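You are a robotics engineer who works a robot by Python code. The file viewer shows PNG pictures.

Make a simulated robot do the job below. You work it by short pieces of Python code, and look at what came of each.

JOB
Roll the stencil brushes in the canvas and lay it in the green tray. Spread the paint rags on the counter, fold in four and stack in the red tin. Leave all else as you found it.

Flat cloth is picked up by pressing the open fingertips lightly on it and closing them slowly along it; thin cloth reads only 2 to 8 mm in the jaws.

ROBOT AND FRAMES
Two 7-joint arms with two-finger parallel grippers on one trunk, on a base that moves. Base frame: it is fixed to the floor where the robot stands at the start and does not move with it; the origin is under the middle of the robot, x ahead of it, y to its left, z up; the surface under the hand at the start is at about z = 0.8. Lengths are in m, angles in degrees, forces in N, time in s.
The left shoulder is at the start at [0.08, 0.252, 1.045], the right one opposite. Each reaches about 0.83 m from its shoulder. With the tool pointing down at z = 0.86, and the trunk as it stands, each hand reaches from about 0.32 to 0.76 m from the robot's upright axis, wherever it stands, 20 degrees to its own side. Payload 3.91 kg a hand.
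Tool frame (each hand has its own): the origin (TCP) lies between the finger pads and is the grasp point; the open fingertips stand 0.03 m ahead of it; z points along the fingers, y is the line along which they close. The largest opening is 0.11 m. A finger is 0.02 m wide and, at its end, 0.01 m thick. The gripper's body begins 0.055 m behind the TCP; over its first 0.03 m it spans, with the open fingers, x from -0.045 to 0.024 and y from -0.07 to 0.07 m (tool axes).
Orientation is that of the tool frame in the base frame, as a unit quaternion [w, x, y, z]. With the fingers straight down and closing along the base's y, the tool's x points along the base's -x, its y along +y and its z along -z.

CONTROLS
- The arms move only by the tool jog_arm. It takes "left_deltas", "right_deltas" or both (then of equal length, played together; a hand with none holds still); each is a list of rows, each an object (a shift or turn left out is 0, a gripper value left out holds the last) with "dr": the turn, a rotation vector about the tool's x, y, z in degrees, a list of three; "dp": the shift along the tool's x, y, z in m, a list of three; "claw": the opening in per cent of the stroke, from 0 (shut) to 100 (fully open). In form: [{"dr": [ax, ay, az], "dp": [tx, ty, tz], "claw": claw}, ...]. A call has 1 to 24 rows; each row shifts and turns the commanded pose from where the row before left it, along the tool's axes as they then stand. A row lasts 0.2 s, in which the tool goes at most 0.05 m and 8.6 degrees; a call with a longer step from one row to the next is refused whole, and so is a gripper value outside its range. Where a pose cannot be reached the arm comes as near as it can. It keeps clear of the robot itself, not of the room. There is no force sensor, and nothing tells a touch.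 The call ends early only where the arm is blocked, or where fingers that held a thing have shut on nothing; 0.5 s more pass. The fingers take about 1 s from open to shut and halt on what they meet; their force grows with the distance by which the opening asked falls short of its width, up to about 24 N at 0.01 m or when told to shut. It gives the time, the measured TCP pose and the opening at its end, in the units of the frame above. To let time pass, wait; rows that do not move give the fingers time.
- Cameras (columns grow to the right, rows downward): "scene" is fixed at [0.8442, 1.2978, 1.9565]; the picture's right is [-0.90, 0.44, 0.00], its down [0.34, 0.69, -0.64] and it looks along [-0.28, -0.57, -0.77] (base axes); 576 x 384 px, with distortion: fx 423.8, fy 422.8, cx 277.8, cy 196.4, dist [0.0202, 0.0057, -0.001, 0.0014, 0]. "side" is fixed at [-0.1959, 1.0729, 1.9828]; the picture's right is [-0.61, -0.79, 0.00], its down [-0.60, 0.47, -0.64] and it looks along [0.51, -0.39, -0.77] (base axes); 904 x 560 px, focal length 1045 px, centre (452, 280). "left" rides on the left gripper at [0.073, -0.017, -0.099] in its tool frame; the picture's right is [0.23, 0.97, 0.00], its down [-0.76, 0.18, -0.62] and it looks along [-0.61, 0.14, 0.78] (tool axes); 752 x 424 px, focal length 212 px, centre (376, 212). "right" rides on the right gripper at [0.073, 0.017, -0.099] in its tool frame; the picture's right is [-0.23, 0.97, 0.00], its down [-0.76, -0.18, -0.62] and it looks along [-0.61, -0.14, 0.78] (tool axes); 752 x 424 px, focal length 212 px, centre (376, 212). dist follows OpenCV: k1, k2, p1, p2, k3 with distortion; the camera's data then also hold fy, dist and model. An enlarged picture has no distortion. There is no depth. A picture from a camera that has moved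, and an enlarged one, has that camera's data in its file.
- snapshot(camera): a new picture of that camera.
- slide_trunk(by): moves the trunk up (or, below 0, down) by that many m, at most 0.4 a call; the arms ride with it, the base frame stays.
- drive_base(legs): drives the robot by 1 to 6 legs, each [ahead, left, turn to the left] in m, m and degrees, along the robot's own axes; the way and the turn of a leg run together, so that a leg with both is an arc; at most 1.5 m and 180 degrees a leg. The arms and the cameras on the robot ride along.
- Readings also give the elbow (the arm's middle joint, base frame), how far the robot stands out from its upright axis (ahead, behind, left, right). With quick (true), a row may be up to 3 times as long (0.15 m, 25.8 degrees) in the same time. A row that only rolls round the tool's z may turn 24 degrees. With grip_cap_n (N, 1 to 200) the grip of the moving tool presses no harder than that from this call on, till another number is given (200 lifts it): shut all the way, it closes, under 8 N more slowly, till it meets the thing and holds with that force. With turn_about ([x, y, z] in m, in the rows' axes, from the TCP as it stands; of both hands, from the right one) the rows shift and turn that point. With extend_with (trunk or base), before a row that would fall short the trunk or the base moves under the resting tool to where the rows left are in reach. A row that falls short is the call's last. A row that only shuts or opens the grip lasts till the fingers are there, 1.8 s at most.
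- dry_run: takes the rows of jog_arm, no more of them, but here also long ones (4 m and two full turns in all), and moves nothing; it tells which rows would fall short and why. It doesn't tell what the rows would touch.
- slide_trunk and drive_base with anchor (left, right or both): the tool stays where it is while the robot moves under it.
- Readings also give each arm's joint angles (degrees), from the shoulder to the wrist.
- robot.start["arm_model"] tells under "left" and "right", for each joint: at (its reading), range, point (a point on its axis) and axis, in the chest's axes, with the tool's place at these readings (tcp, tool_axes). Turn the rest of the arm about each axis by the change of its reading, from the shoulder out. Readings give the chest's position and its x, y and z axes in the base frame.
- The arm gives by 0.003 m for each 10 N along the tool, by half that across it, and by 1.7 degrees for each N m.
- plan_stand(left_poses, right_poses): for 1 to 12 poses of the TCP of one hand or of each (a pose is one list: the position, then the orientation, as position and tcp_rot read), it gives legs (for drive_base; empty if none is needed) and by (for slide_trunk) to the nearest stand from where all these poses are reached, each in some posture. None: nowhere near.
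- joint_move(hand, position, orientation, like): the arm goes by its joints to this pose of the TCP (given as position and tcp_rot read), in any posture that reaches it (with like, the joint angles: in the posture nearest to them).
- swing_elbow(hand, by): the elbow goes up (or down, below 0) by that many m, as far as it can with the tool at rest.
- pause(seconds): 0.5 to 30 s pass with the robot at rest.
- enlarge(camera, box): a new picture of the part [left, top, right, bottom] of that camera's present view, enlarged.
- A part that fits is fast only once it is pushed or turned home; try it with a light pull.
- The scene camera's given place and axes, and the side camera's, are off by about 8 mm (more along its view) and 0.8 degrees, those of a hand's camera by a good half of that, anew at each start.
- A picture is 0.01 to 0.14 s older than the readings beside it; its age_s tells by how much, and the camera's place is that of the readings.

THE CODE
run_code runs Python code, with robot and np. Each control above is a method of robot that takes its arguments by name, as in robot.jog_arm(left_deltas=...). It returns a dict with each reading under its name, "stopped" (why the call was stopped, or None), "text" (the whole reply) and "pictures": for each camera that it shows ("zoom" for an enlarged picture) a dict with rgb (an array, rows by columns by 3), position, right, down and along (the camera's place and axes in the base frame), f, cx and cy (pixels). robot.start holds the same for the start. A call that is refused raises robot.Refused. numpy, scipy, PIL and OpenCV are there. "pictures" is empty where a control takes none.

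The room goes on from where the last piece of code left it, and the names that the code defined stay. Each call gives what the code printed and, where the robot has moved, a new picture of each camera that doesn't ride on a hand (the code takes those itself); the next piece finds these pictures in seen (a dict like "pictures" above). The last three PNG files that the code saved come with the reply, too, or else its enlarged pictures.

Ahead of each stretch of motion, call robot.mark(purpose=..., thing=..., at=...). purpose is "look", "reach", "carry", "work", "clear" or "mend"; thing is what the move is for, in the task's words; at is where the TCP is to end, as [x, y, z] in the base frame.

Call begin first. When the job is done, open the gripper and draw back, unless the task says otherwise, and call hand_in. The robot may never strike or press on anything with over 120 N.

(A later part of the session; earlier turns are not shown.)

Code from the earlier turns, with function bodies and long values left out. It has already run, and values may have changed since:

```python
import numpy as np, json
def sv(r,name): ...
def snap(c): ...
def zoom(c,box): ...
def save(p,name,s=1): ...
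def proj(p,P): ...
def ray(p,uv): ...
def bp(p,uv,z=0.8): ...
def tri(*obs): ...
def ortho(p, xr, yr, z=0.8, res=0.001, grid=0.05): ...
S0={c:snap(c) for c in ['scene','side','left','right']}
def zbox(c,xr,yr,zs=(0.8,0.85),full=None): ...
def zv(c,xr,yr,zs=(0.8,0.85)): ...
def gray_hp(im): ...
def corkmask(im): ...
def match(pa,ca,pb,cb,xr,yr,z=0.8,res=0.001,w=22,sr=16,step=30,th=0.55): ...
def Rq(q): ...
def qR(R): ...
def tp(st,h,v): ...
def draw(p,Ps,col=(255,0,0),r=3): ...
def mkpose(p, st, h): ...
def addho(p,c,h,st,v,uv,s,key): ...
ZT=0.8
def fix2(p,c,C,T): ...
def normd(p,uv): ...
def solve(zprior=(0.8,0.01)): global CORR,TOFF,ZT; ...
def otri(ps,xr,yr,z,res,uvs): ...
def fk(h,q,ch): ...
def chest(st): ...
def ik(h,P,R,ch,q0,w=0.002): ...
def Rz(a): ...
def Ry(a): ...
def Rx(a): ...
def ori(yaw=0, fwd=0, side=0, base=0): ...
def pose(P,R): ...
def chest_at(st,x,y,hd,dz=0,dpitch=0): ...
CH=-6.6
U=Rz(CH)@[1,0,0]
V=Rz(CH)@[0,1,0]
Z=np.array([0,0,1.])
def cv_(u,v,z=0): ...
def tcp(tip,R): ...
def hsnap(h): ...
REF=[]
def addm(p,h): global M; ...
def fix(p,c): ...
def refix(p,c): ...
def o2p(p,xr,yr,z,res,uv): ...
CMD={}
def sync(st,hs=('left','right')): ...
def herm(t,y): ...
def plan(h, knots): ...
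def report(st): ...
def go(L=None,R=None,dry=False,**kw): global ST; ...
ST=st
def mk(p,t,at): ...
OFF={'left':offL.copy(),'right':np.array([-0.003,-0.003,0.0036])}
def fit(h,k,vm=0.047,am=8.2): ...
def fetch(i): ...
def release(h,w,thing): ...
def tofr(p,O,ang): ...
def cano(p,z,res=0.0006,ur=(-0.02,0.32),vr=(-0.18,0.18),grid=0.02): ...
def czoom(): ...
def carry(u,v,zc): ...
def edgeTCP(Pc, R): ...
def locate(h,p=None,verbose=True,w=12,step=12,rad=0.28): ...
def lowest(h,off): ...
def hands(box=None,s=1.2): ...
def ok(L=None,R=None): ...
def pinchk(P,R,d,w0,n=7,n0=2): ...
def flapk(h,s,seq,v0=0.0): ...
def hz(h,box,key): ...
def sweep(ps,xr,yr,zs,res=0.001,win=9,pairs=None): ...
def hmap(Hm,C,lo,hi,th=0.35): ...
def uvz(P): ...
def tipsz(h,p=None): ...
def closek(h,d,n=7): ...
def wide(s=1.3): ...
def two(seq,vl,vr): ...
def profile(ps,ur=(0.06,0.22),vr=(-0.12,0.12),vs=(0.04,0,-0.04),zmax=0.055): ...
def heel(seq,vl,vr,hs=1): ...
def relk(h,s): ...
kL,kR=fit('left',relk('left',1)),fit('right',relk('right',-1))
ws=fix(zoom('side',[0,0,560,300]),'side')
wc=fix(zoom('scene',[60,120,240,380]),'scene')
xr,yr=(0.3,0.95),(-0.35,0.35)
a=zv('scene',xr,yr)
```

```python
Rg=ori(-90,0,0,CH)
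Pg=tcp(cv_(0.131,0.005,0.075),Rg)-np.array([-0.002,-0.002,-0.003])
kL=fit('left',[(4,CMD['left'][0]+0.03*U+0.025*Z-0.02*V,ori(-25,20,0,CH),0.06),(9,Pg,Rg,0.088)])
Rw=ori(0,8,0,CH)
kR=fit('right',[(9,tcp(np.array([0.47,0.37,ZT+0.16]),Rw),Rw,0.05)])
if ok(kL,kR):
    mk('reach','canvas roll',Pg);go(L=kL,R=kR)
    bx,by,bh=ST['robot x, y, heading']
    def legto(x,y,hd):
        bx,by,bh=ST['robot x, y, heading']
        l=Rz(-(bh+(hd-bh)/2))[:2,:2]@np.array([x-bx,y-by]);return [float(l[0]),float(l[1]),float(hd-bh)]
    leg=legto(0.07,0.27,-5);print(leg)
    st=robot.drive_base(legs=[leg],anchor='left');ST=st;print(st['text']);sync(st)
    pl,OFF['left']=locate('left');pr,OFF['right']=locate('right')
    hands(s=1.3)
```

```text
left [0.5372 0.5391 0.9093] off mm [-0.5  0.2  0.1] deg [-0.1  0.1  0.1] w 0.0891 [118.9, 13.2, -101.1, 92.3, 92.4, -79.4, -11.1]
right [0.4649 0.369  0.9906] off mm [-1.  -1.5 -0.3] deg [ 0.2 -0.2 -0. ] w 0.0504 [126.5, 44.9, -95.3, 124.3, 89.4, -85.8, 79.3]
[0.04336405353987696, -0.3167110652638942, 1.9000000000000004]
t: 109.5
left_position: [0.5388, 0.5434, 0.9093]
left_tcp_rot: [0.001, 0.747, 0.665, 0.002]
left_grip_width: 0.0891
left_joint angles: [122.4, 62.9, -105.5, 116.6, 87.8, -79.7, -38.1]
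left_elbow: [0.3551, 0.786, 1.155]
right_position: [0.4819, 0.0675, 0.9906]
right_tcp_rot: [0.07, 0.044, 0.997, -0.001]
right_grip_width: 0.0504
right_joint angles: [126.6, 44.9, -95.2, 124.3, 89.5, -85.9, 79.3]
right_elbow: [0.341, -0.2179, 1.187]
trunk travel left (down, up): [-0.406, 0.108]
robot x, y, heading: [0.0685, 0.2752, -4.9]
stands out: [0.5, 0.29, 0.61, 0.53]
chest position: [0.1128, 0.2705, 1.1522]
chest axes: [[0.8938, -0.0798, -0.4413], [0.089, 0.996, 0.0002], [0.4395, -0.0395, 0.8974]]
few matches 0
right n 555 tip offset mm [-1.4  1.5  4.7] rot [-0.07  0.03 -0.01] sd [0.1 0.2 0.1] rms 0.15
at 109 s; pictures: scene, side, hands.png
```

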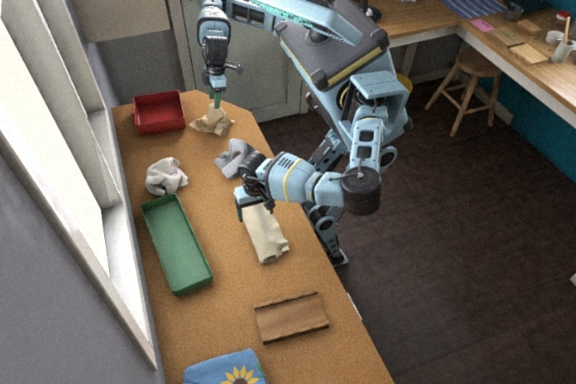

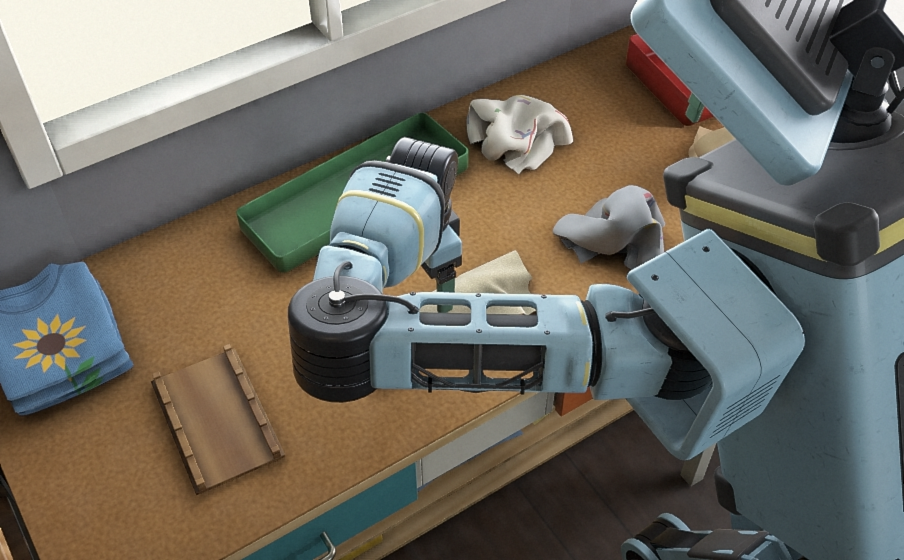

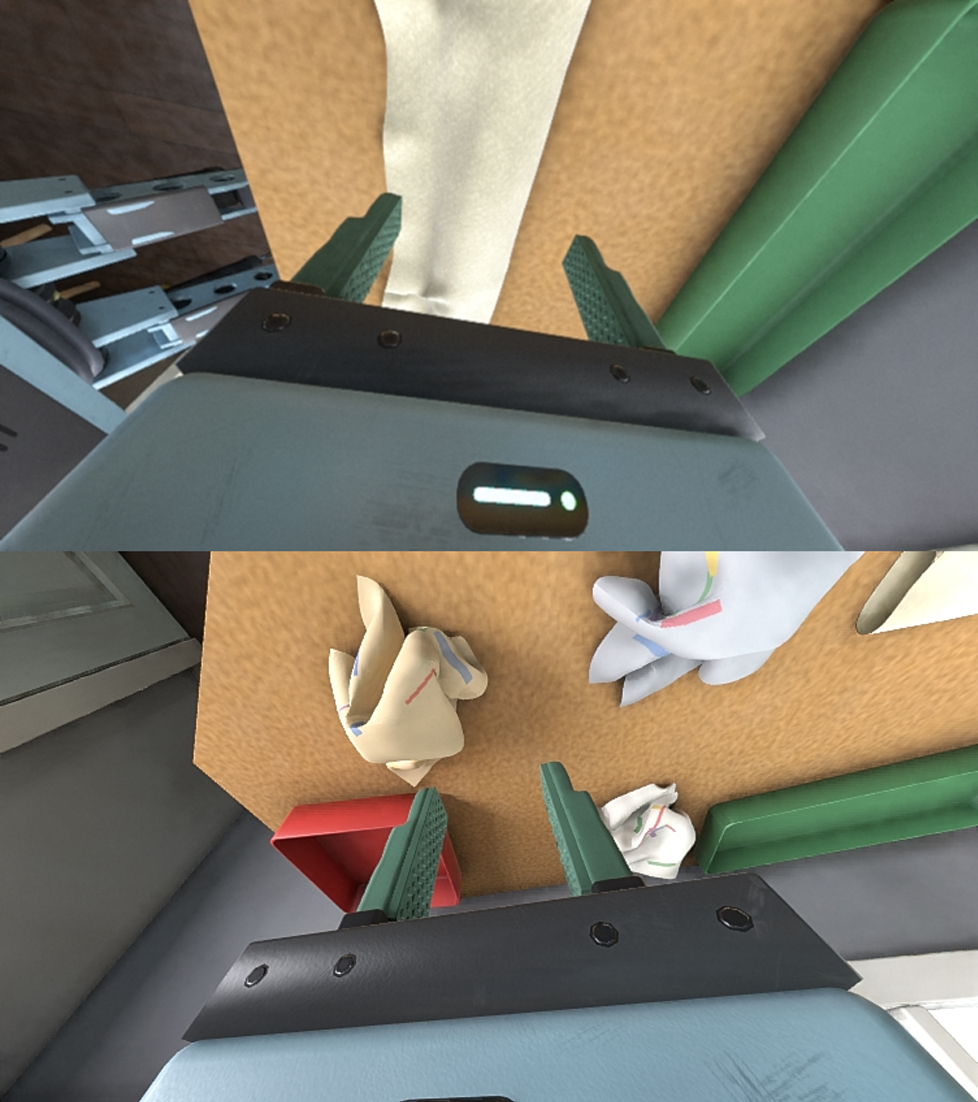

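```python
xr,yr=(0.33,0.75),(0.3,0.76);REF.append((xr,yr,zoom('scene',zbox('scene',xr,yr))))
OFF['left']=np.array([-0.002,-0.002,-0.003])
pl,o=locate('left');OFF['left']=o
Pg=tcp(cv_(0.131,0.005,0.005),Rg)-o
Rt=ori(-90,18,0,0.5)
def trayk():
    o=OFF['left'];k=[]
    k.append((3,Pg+0.05*Z,Rg,None))
    for n,x,z in[(6,0.80,0.085),(2,0.832,0.066),(3,0.812,0.040),(4,0.797,0.020)]: k.append((n,tcp([x,0.483,ZT+z],Rt)-o,Rt,None))
    return k
go(L=[(1,)+a[1:] for a in [(1,Pg,Rg,None)]+trayk()],dry=True)
save(np.hstack([cano(pl,0.003,0.0005,(0.04,0.2),(-0.1,0.1)),cano(pl,0.02,0.0005,(0.04,0.2),(-0.1,0.1))]),'o')
```

```text
left n 163 tip offset mm [-1.1 -0.3 -2.8] rot [ 0.16  0.04 -0.31] sd [0.4 0.3 0.1] rms 0.16
rows 6 max step 0.2622 19.3
every row is in reach
at 109 s; pictures: scene, side, o.png
```

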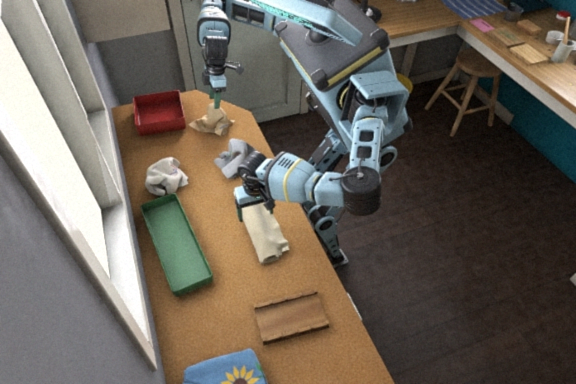

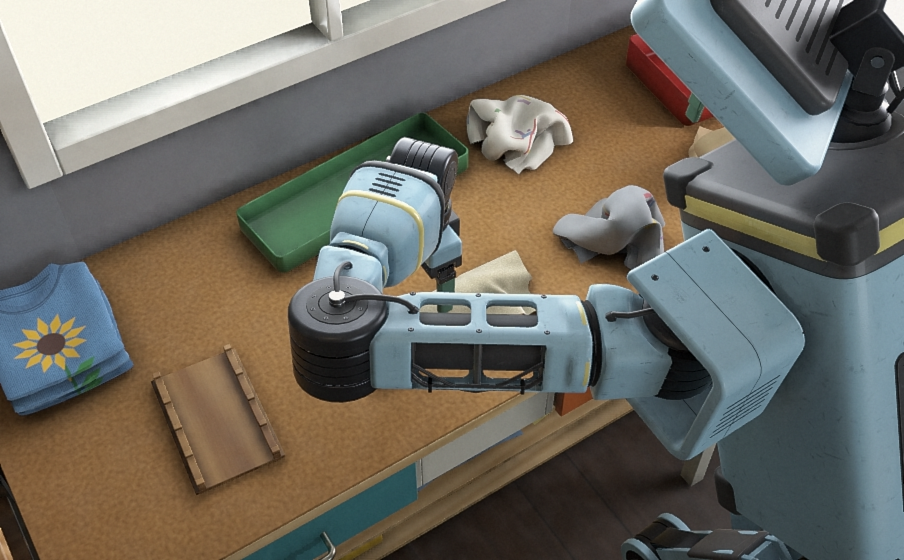

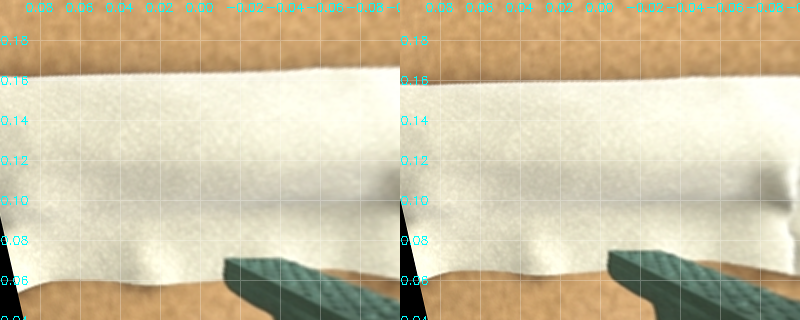

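```python
Pg=tcp(cv_(0.132,0.005,0.005),Rg)-OFF['left']
mk('reach','canvas roll',Pg)
go(L=[(5,Pg,Rg,0.084),(1,None,None,None),(1,None,None,0.0)],grip_cap_n=6)
save(zoom('left',[226,0,526,230]),'l',1.3);save(czoom(),'c',1.6)
```

```text
left [0.5378 0.5378 0.8396] off mm [0.  0.7 0.6] deg [ 0.1 -0.2 -0. ] w 0.0513 [113.8, 60.1, -107.7, 113.6, 80.5, -72.4, -36.2]
right [0.4814 0.0677 0.9908] off mm [-0.5  0.2  0.2] deg [-0.  -0.1  0. ] w 0.0504 [126.6, 44.9, -95.2, 124.3, 89.5, -85.9, 79.3]
at 113 s; pictures: scene, side, l.png, c.png
```

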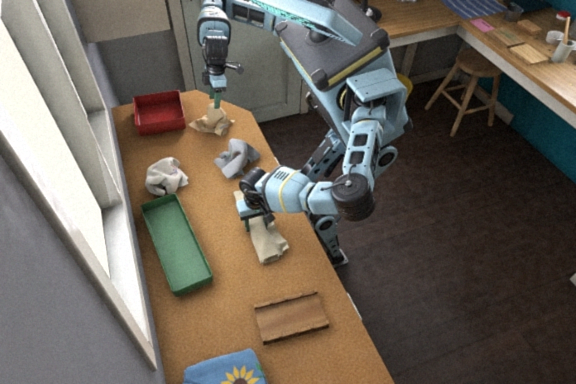

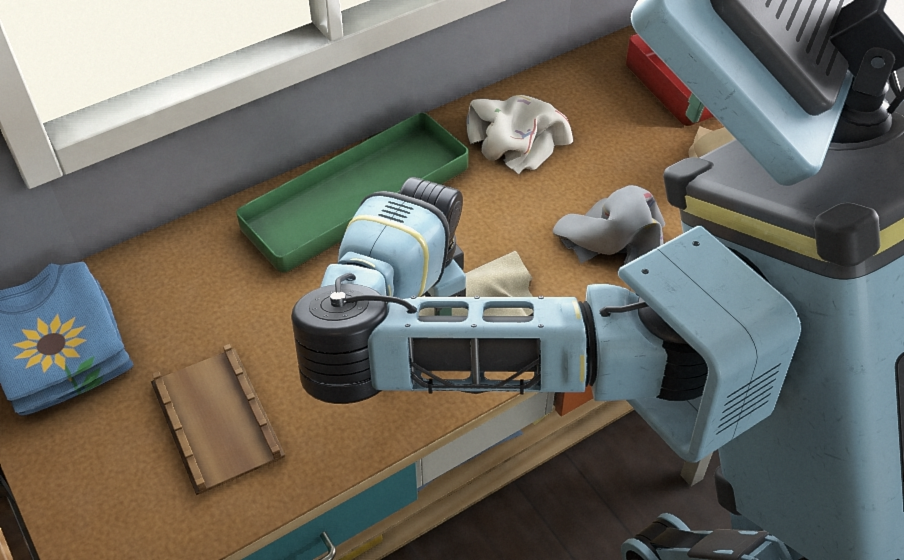

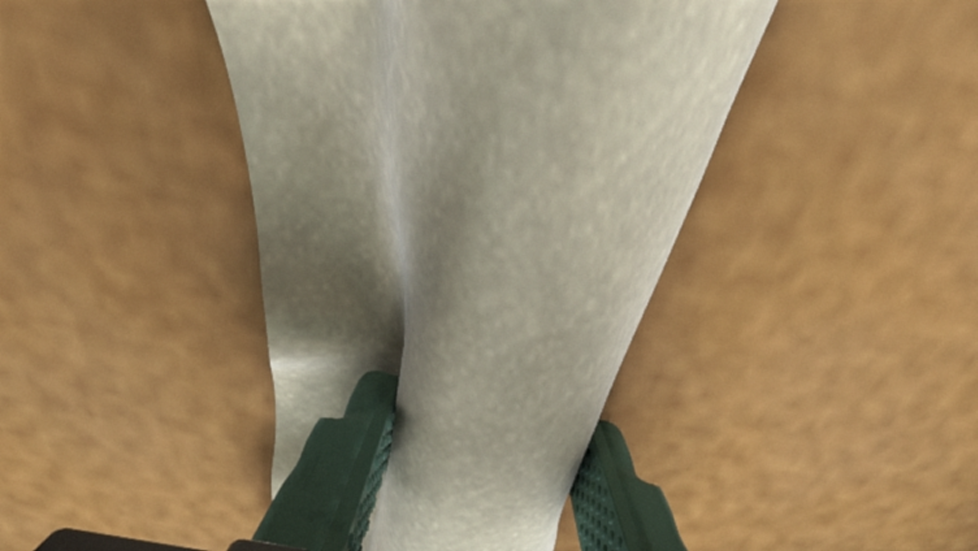

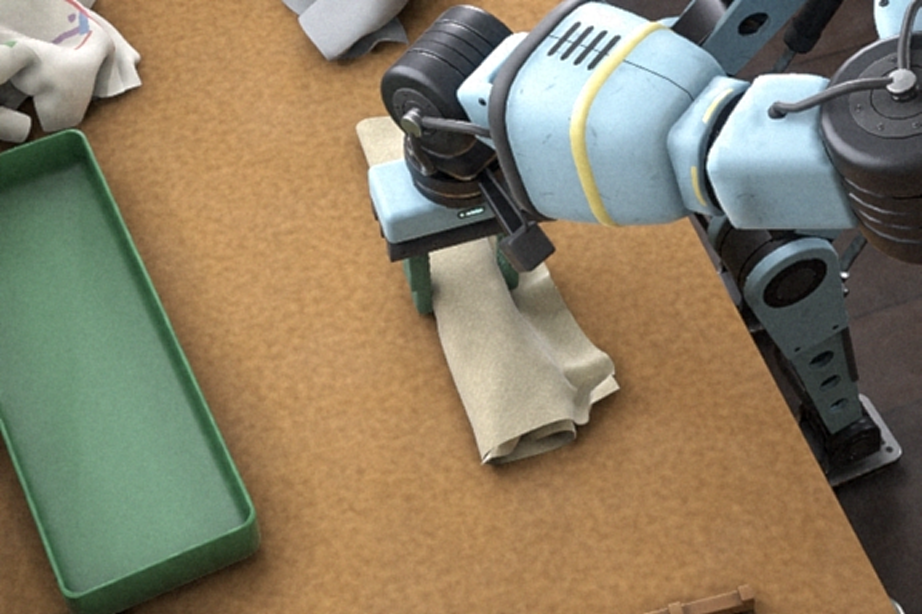

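```python
o=OFF['left']
kL=fit('left',[(4,Pg+0.05*Z+0.005*U,Rg,None),(3,tcp([0.64,0.515,ZT+0.102],ori(-90,8,0,-4))-o,ori(-90,8,0,-4),None),(4,tcp([0.79,0.487,ZT+0.098],Rt)-o,Rt,None),(3,tcp([0.828,0.485,ZT+0.072],Rt)-o,Rt,None)])
if ok(kL):
    mk('carry','canvas roll',kL[-1][1]);go(L=kL)
    pl,o2=locate('left')
    save(np.vstack([pl['rgb'],zoom('right',[430,60,752,260])['rgb']]),'hands',1.3)
    tz=zv('scene',(0.68,0.9),(0.28,0.7),(0.8,0.92));save(tz,'c',1.6);save(zoom('side',[220,40,500,290]),'s')
```

```text
left [0.5507 0.5348 0.8967] off mm [-269.1   49.6   -7.8] deg [ 0.9 17.4 -7.1] w 0.0354 [120.0, 60.3, -105.0, 113.8, 86.7, -78.2, -37.9]
right [0.4817 0.0676 0.9906] off mm [-0.2  0.1  0. ] deg [0. 0. 0.] w 0.0504 [126.6, 44.9, -95.2, 124.3, 89.5, -85.9, 79.3]
STOPPED stopped in row 5 (left hand): the held thing left the tool; the commanded pose is now the measured one
t: 114.7
left_position: [0.5507, 0.5348, 0.8967]
left_tcp_rot: [0.004, 0.747, 0.665, 0.003]
left_grip_width: 0.0354
left_joint angles: [120.0, 60.3, -105.0, 113.8, 86.7, -78.2, -37.9]
left_elbow: [0.3659, 0.7772, 1.1491]
right_position: [0.4817, 0.0676, 0.9906]
right_tcp_rot: [0.07, 0.044, 0.997, -0.001]
right_grip_width: 0.0504
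right_joint angles: [126.6, 44.9, -95.2, 124.3, 89.5, -85.9, 79.3]
right_elbow: [0.341, -0.218, 1.1882]
left joints allow a turn about the tool's z of: [130.0, -210.0]
trunk travel left (down, up): [-0.407, 0.108]
robot x, y, heading: [0.0684, 0.2752, -4.9]
stands out: [0.51, 0.29, 0.6, 0.53]
chest position: [0.1125, 0.2703, 1.1525]
chest axes: [[0.8942, -0.0799, -0.4405], [0.089, 0.996, 0.0001], [0.4388, -0.0393, 0.8977]]
stopped in row 5 (left hand): the held thing left the tool; the commanded pose is now the measured one
Traceback (most recent call last):
  File "code63", line 4, in <module>
    mk('carry','canvas roll',kL[-1][1]);go(L=kL)
                                        ~~^^^^^^
  File "code13", line 64, in go
    if st['stopped']: print(st['text']);sync(st,e.keys());raise RuntimeError('stopped')
                                                          ^^^^^^^^^^^^^^^^^^^^^^^^^^^^^
RuntimeError: stopped
at 115 s; pictures: scene, side
```

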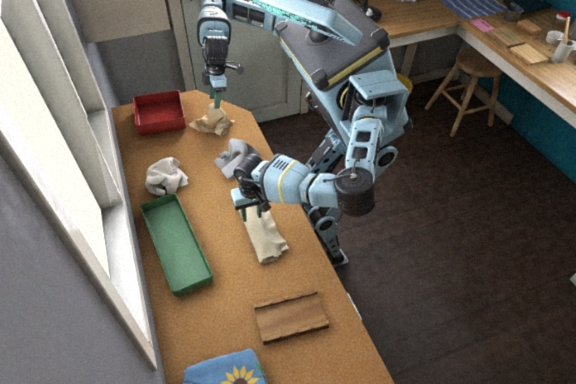

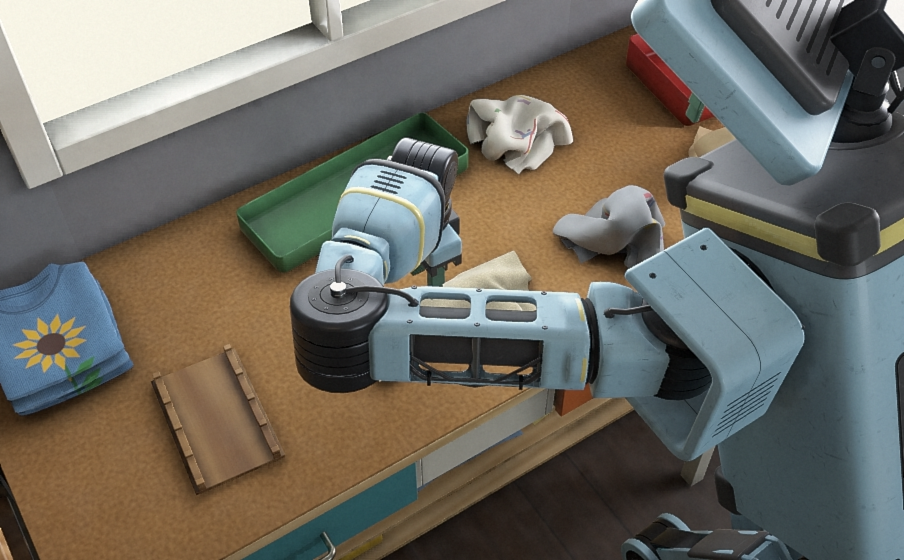

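```python
pl,o2=locate('left')
save(np.vstack([pl['rgb'],zoom('right',[560,0,752,108])['rgb']]),'hands',1.3)
sc=czoom();save(sc,'c',1.6);save(fix(zoom('scene',[250,235,300,270]),'scene'),'e',1.6)
```

```text
left n 202 tip offset mm [-1.2 -0.2 -2.7] rot [ 0.24  0.03 -0.33] sd [0.4 0.3 0.1] rms 0.16
at 117 s; pictures: hands.png, c.png, e.png
```

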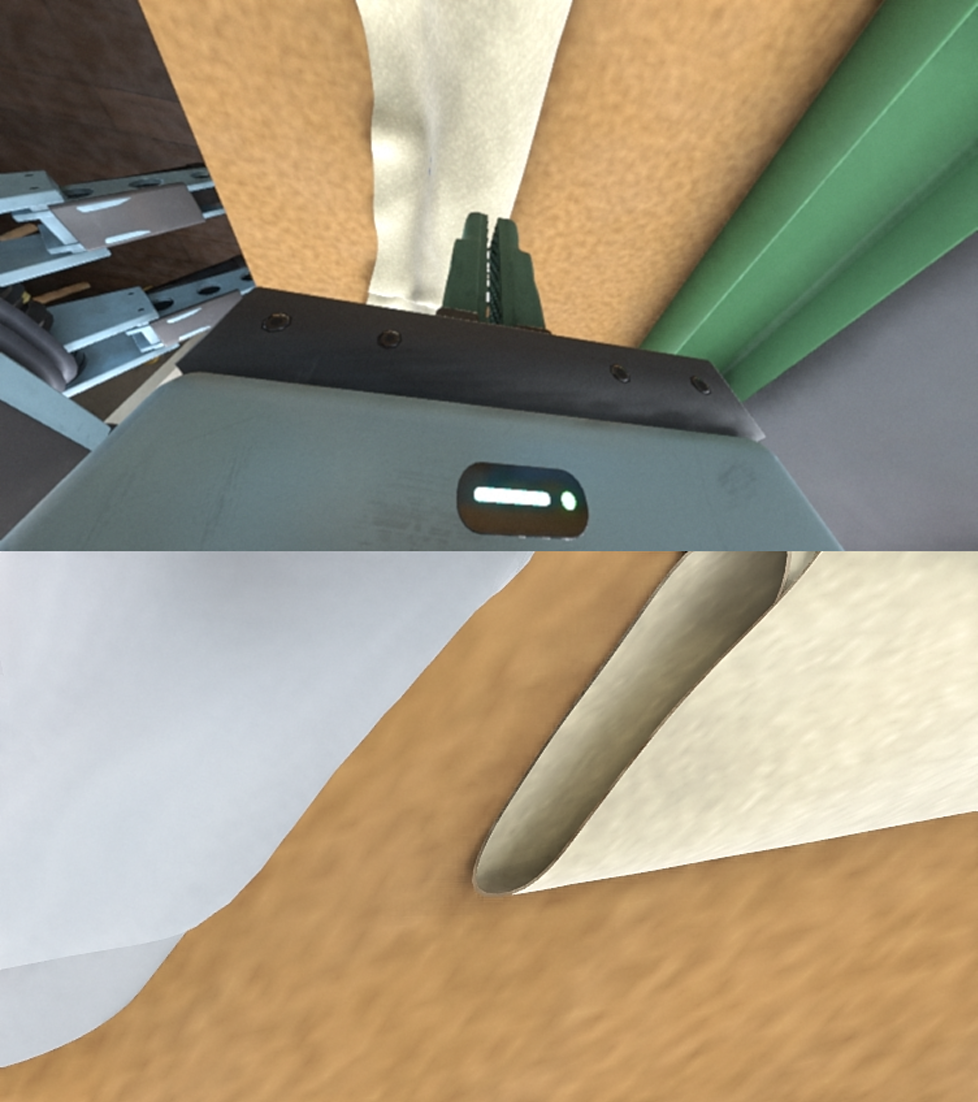

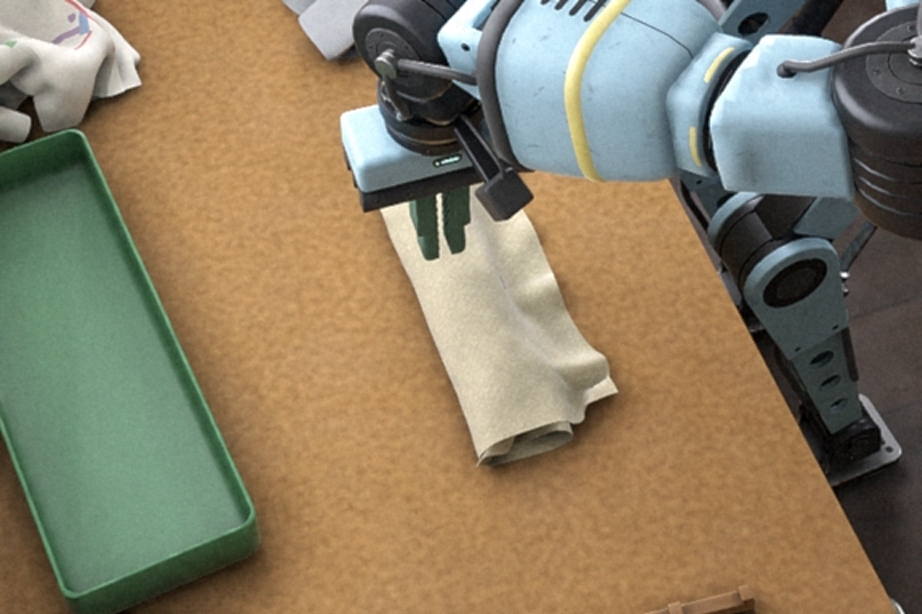

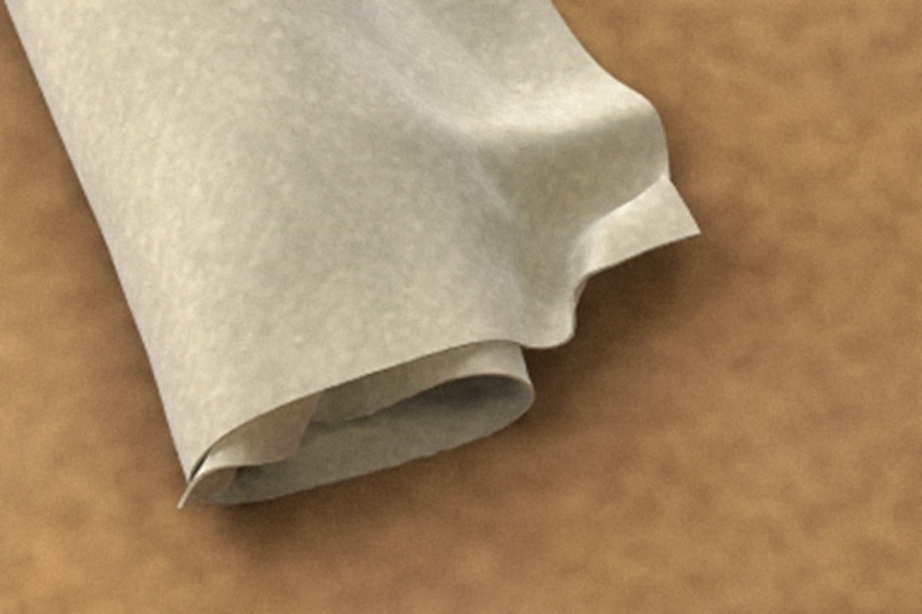

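```python
OFF['left']=o2
Pg=tcp(cv_(0.133,0.005,0.0018),Rg)-OFF['left']
mk('mend','canvas roll',Pg)
go(L=[(4,Pg+0.052*Z,Rg,0.08),(1,Pg+0.04*Z,Rg,None),(4,Pg,Rg,None),(1,None,None,None),(1,None,None,0.0)],grip_cap_n=20)
save(zoom('left',[226,0,526,230]),'l',1.3);save(czoom(),'c',1.6)
```

```text
left [0.5387 0.5371 0.837 ] off mm [-0.2  0.2  1.3] deg [-0.  -0.2 -0. ] w 0.0326 [112.7, 59.8, -106.8, 113.0, 80.3, -72.5, -36.5]
right [0.4814 0.0677 0.9908] off mm [-0.5  0.2  0.2] deg [-0.  -0.1  0. ] w 0.0504 [126.6, 44.9, -95.2, 124.3, 89.5, -85.8, 79.3]
at 121 s; pictures: scene, side, l.png, c.png
```

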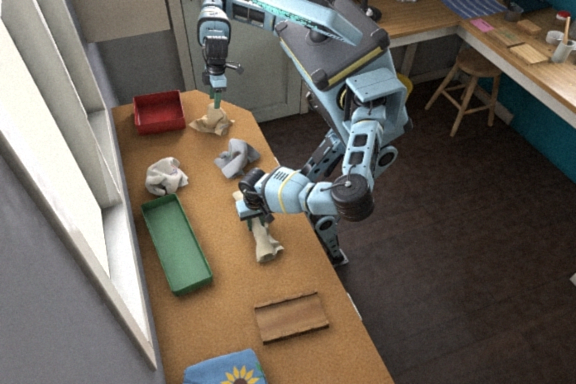

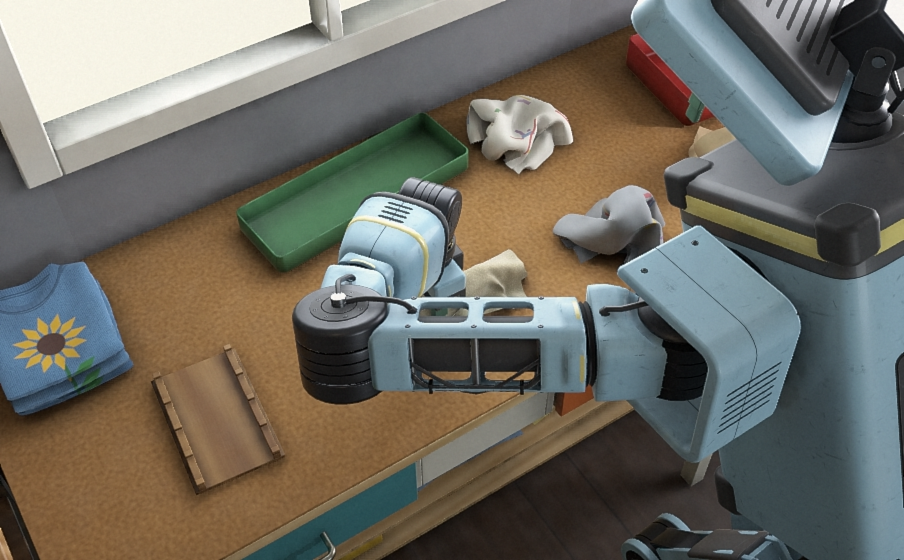

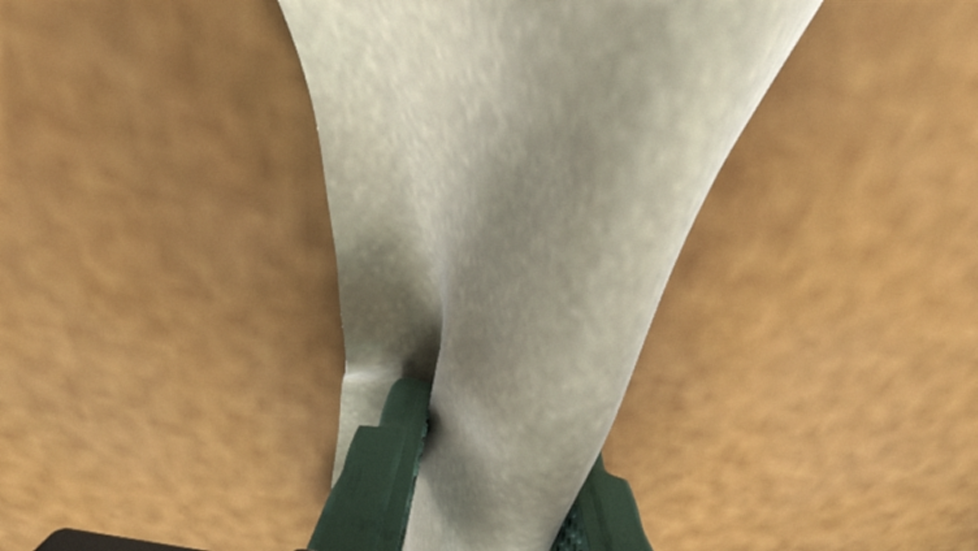

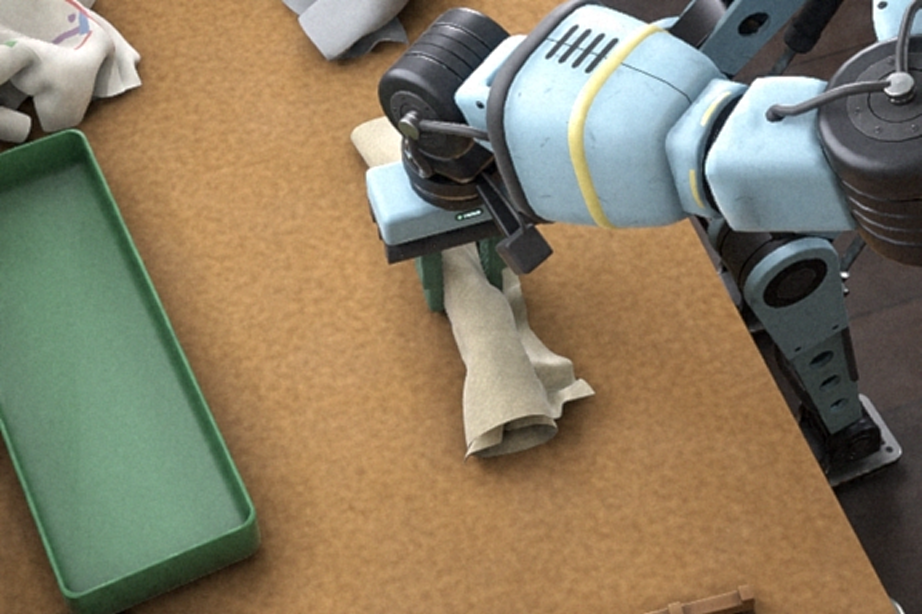

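```python
o=OFF['left']
kL=fit('left',[(3,Pg+0.018*Z,Rg,None),(3,Pg+0.06*Z+0.008*U,Rg,None),(3,tcp([0.64,0.515,ZT+0.098],ori(-90,8,0,-4))-o,ori(-90,8,0,-4),None),(5,tcp([0.79,0.487,ZT+0.094],Rt)-o,Rt,None),(3,tcp([0.826,0.485,ZT+0.068],Rt)-o,Rt,None)])
if ok(kL):
    mk('carry','canvas roll',kL[-1][1]);go(L=kL)
    pl,o2=locate('left')
    save(np.vstack([pl['rgb'],zoom('right',[480,80,752,233])['rgb']]),'hands',1.3)
    tz=zv('scene',(0.68,0.9),(0.28,0.7),(0.8,0.92));save(tz,'c',1.6);save(zoom('side',[220,40,500,290]),'s')
```

```text
left [0.8177 0.4861 0.9012] off mm [-0.3  1.   0.8] deg [-0.1  0.  -0.1] w 0.0306 [112.7, 24.4, -96.5, 47.2, 84.0, -66.4, -59.2]
right [0.4816 0.0679 0.9909] off mm [-0.3  0.4  0.3] deg [-0.  -0.1  0.1] w 0.0504 [126.5, 44.9, -95.3, 124.3, 89.4, -85.8, 79.3]
left n 108 tip offset mm [-1.4  3.7 -1.5] rot [ 1.26 -0.31 -0.42] sd [0.9 0.6 0.9] rms 0.17
at 129 s; pictures: scene, side, hands.png, c.png, s.png
```

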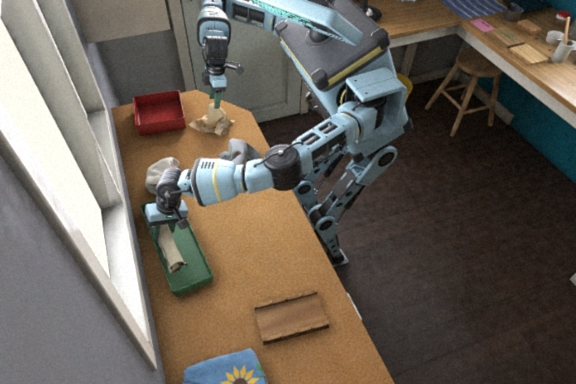

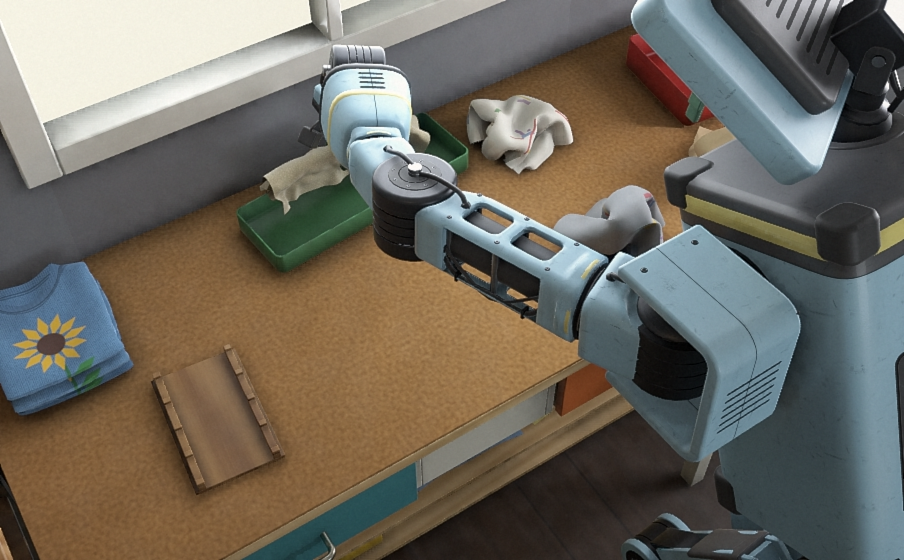

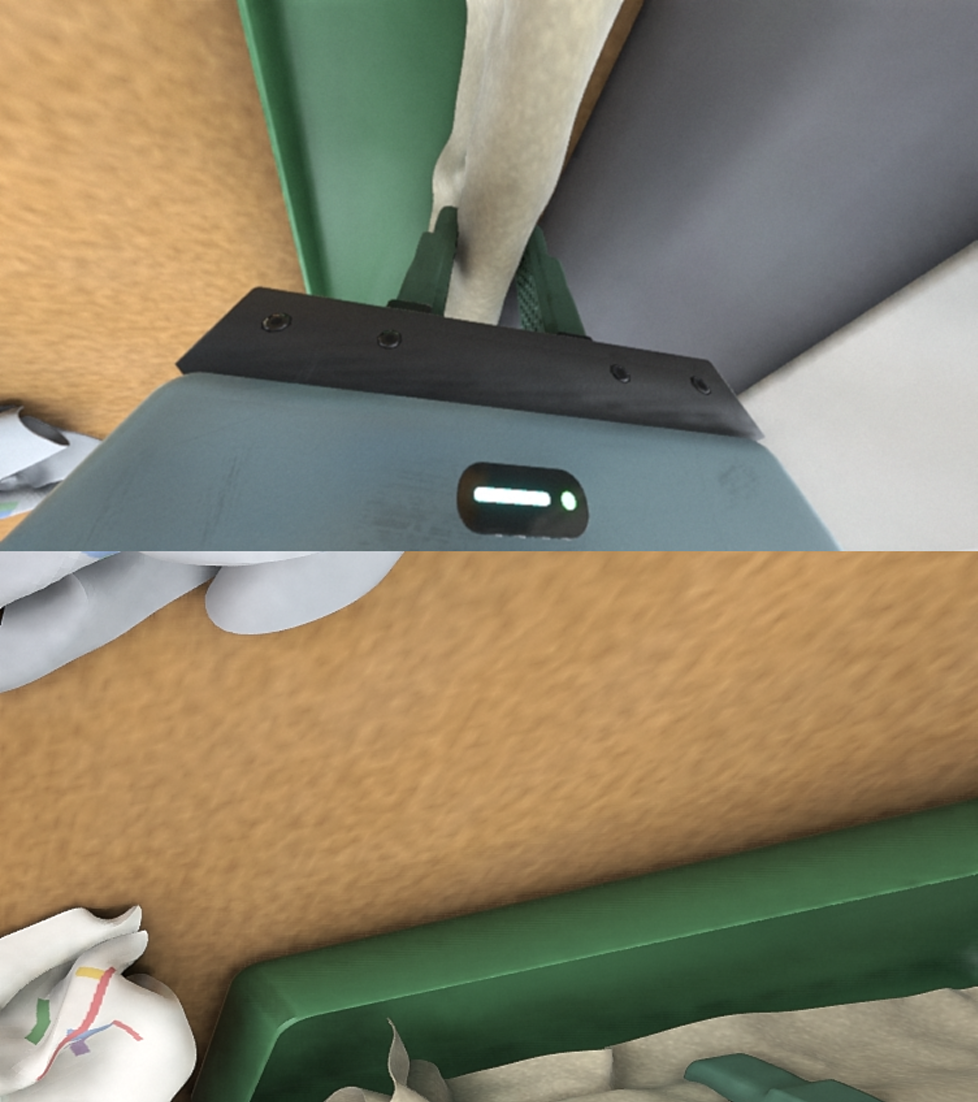

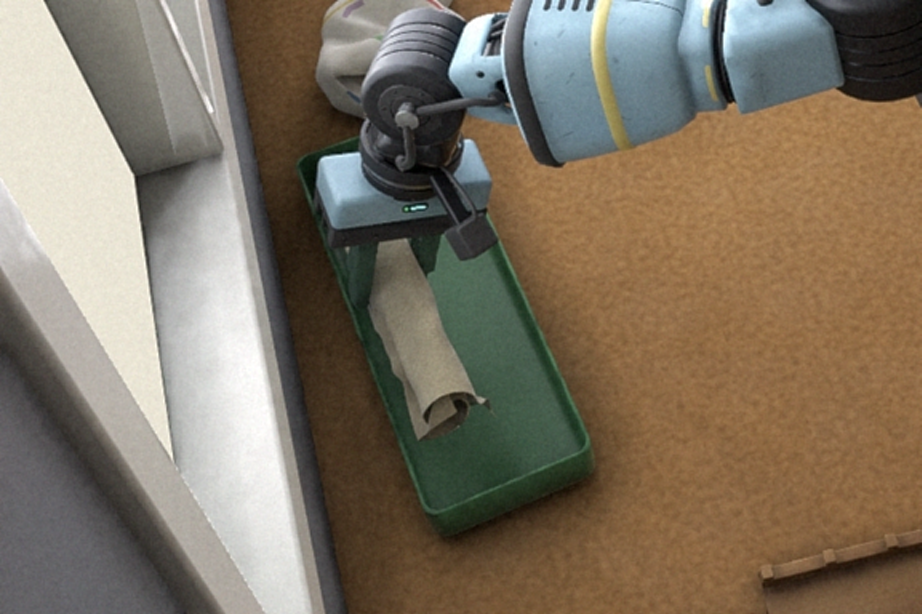

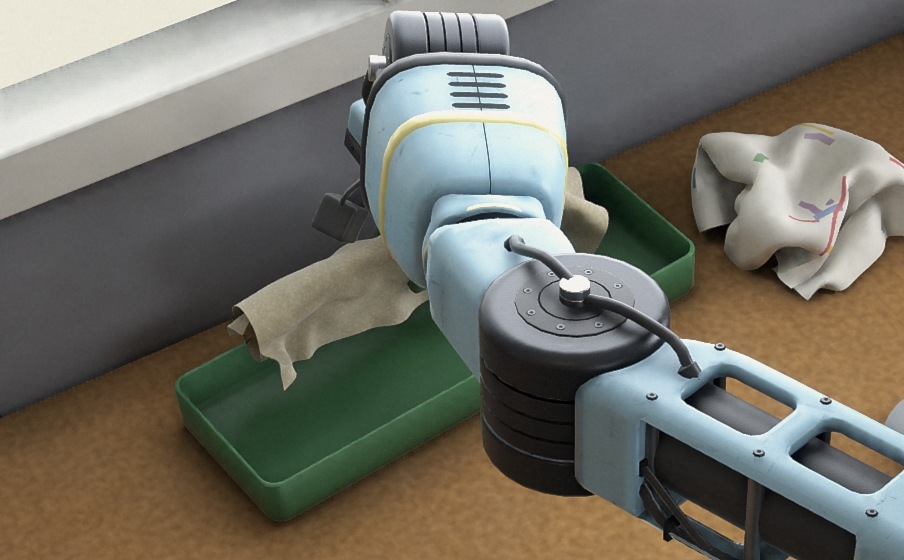

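```python
e1=fix(zoom('scene',[150,235,204,280]),'scene');e2=fix(zoom('side',[250,140,350,220]),'side')
save(e1,'e1',1.7);save(e2,'e2')
save(np.vstack([zoom('left',[276,0,526,160])['rgb'],zoom('right',[540,170,752,290])['rgb']]),'hands',1.3)
```

```text
at 132 s; pictures: e1.png, e2.png, hands.png
```

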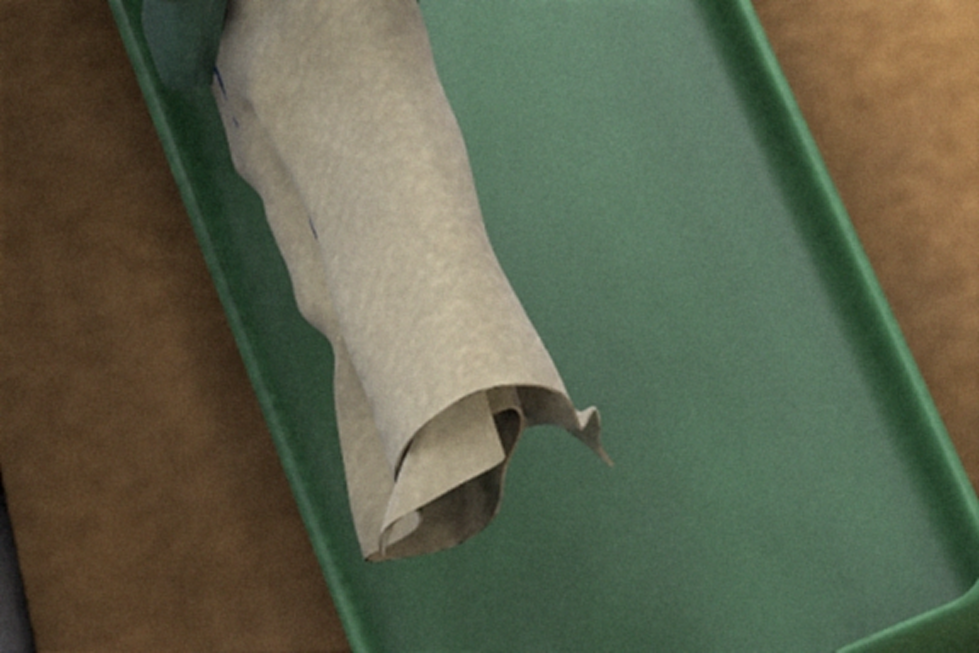

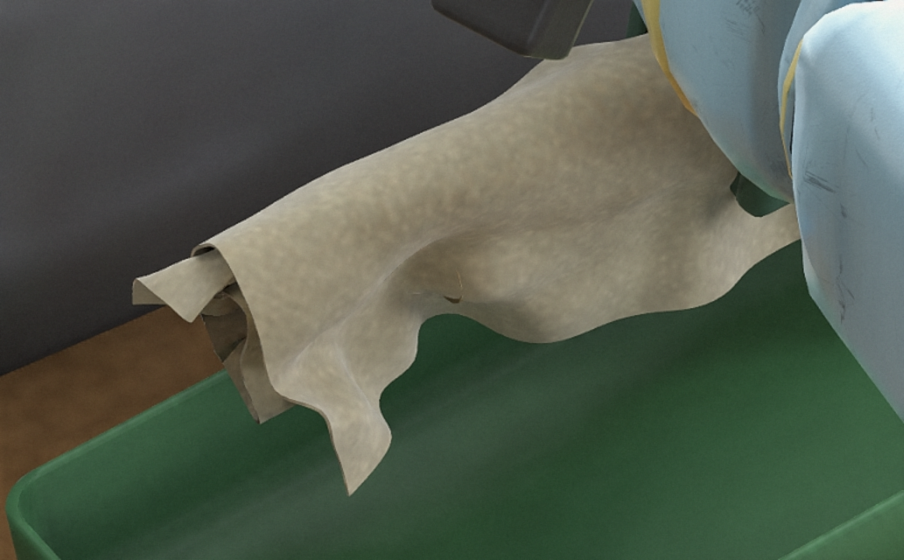

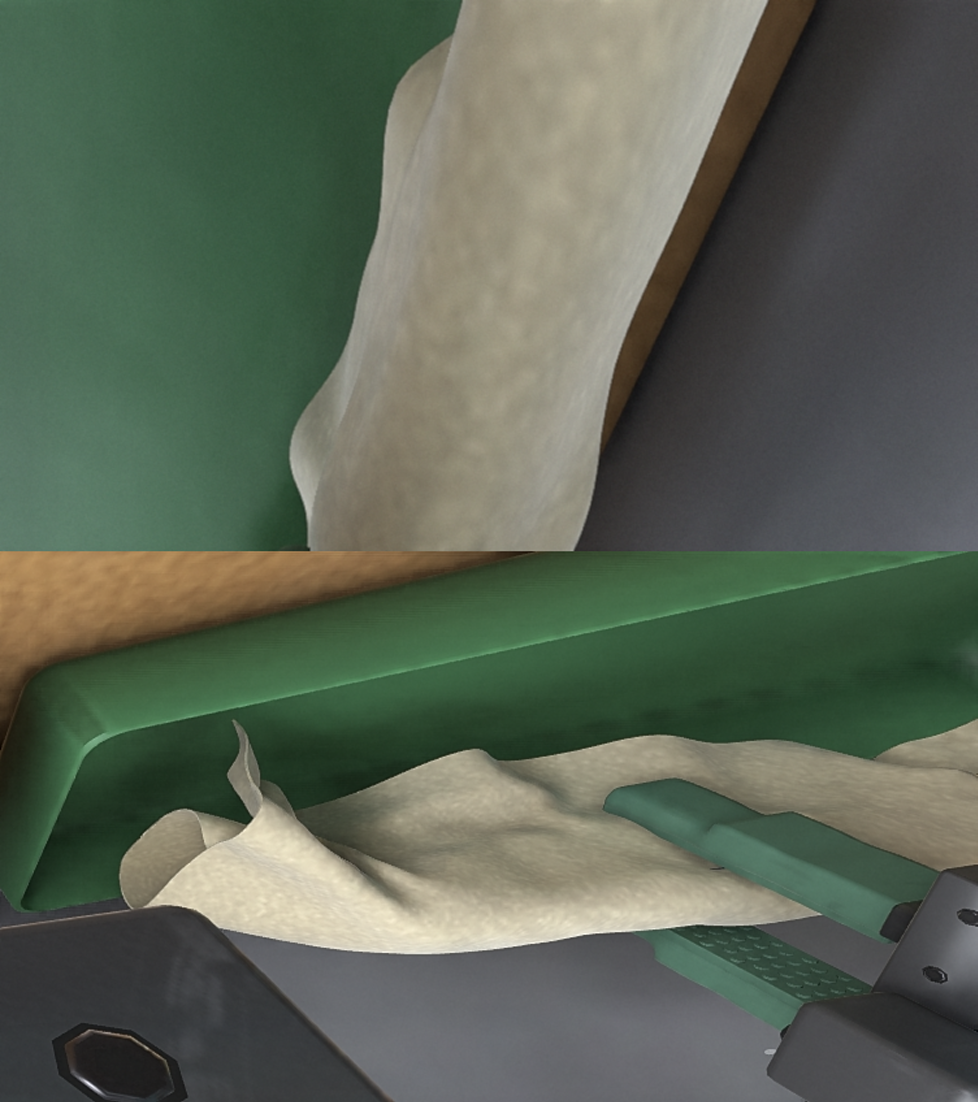

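```python
o=np.array([-0.0012,0.004,-0.0012])
R2=ori(-90,14,0,0.5);R3=ori(-90,9,0,0.5)
kL=[(4,tcp([0.818,0.485,ZT+0.034],Rt)-o,Rt,None),(3,tcp([0.801,0.485,ZT+0.019],R2)-o,R2,None),(4,tcp([0.783,0.485,ZT+0.0105],R3)-o,R3,None)]
if ok(kL):
    mk('carry','canvas roll',kL[-1][1]);go(L=kL)
    save(np.vstack([snap('left')['rgb'],zoom('right',[500,100,752,242])['rgb']]),'hands',1.3)
    save(zoom('scene',[150,225,220,290]),'c',1.6);save(zoom('side',[230,150,370,270]),'s')
```

```text
left [0.7795 0.4814 0.8439] off mm [-0.   0.4  1.4] deg [-0.1  0.2  0.1] w 0.0306 [108.6, 24.2, -97.8, 47.8, 87.7, -69.6, -59.1]
right [0.4815 0.0677 0.9907] off mm [-0.4  0.2  0.1] deg [-0.  -0.1  0. ] w 0.0504 [126.6, 44.9, -95.2, 124.3, 89.5, -85.8, 79.3]
at 138 s; pictures: scene, side, hands.png, c.png, s.png
```

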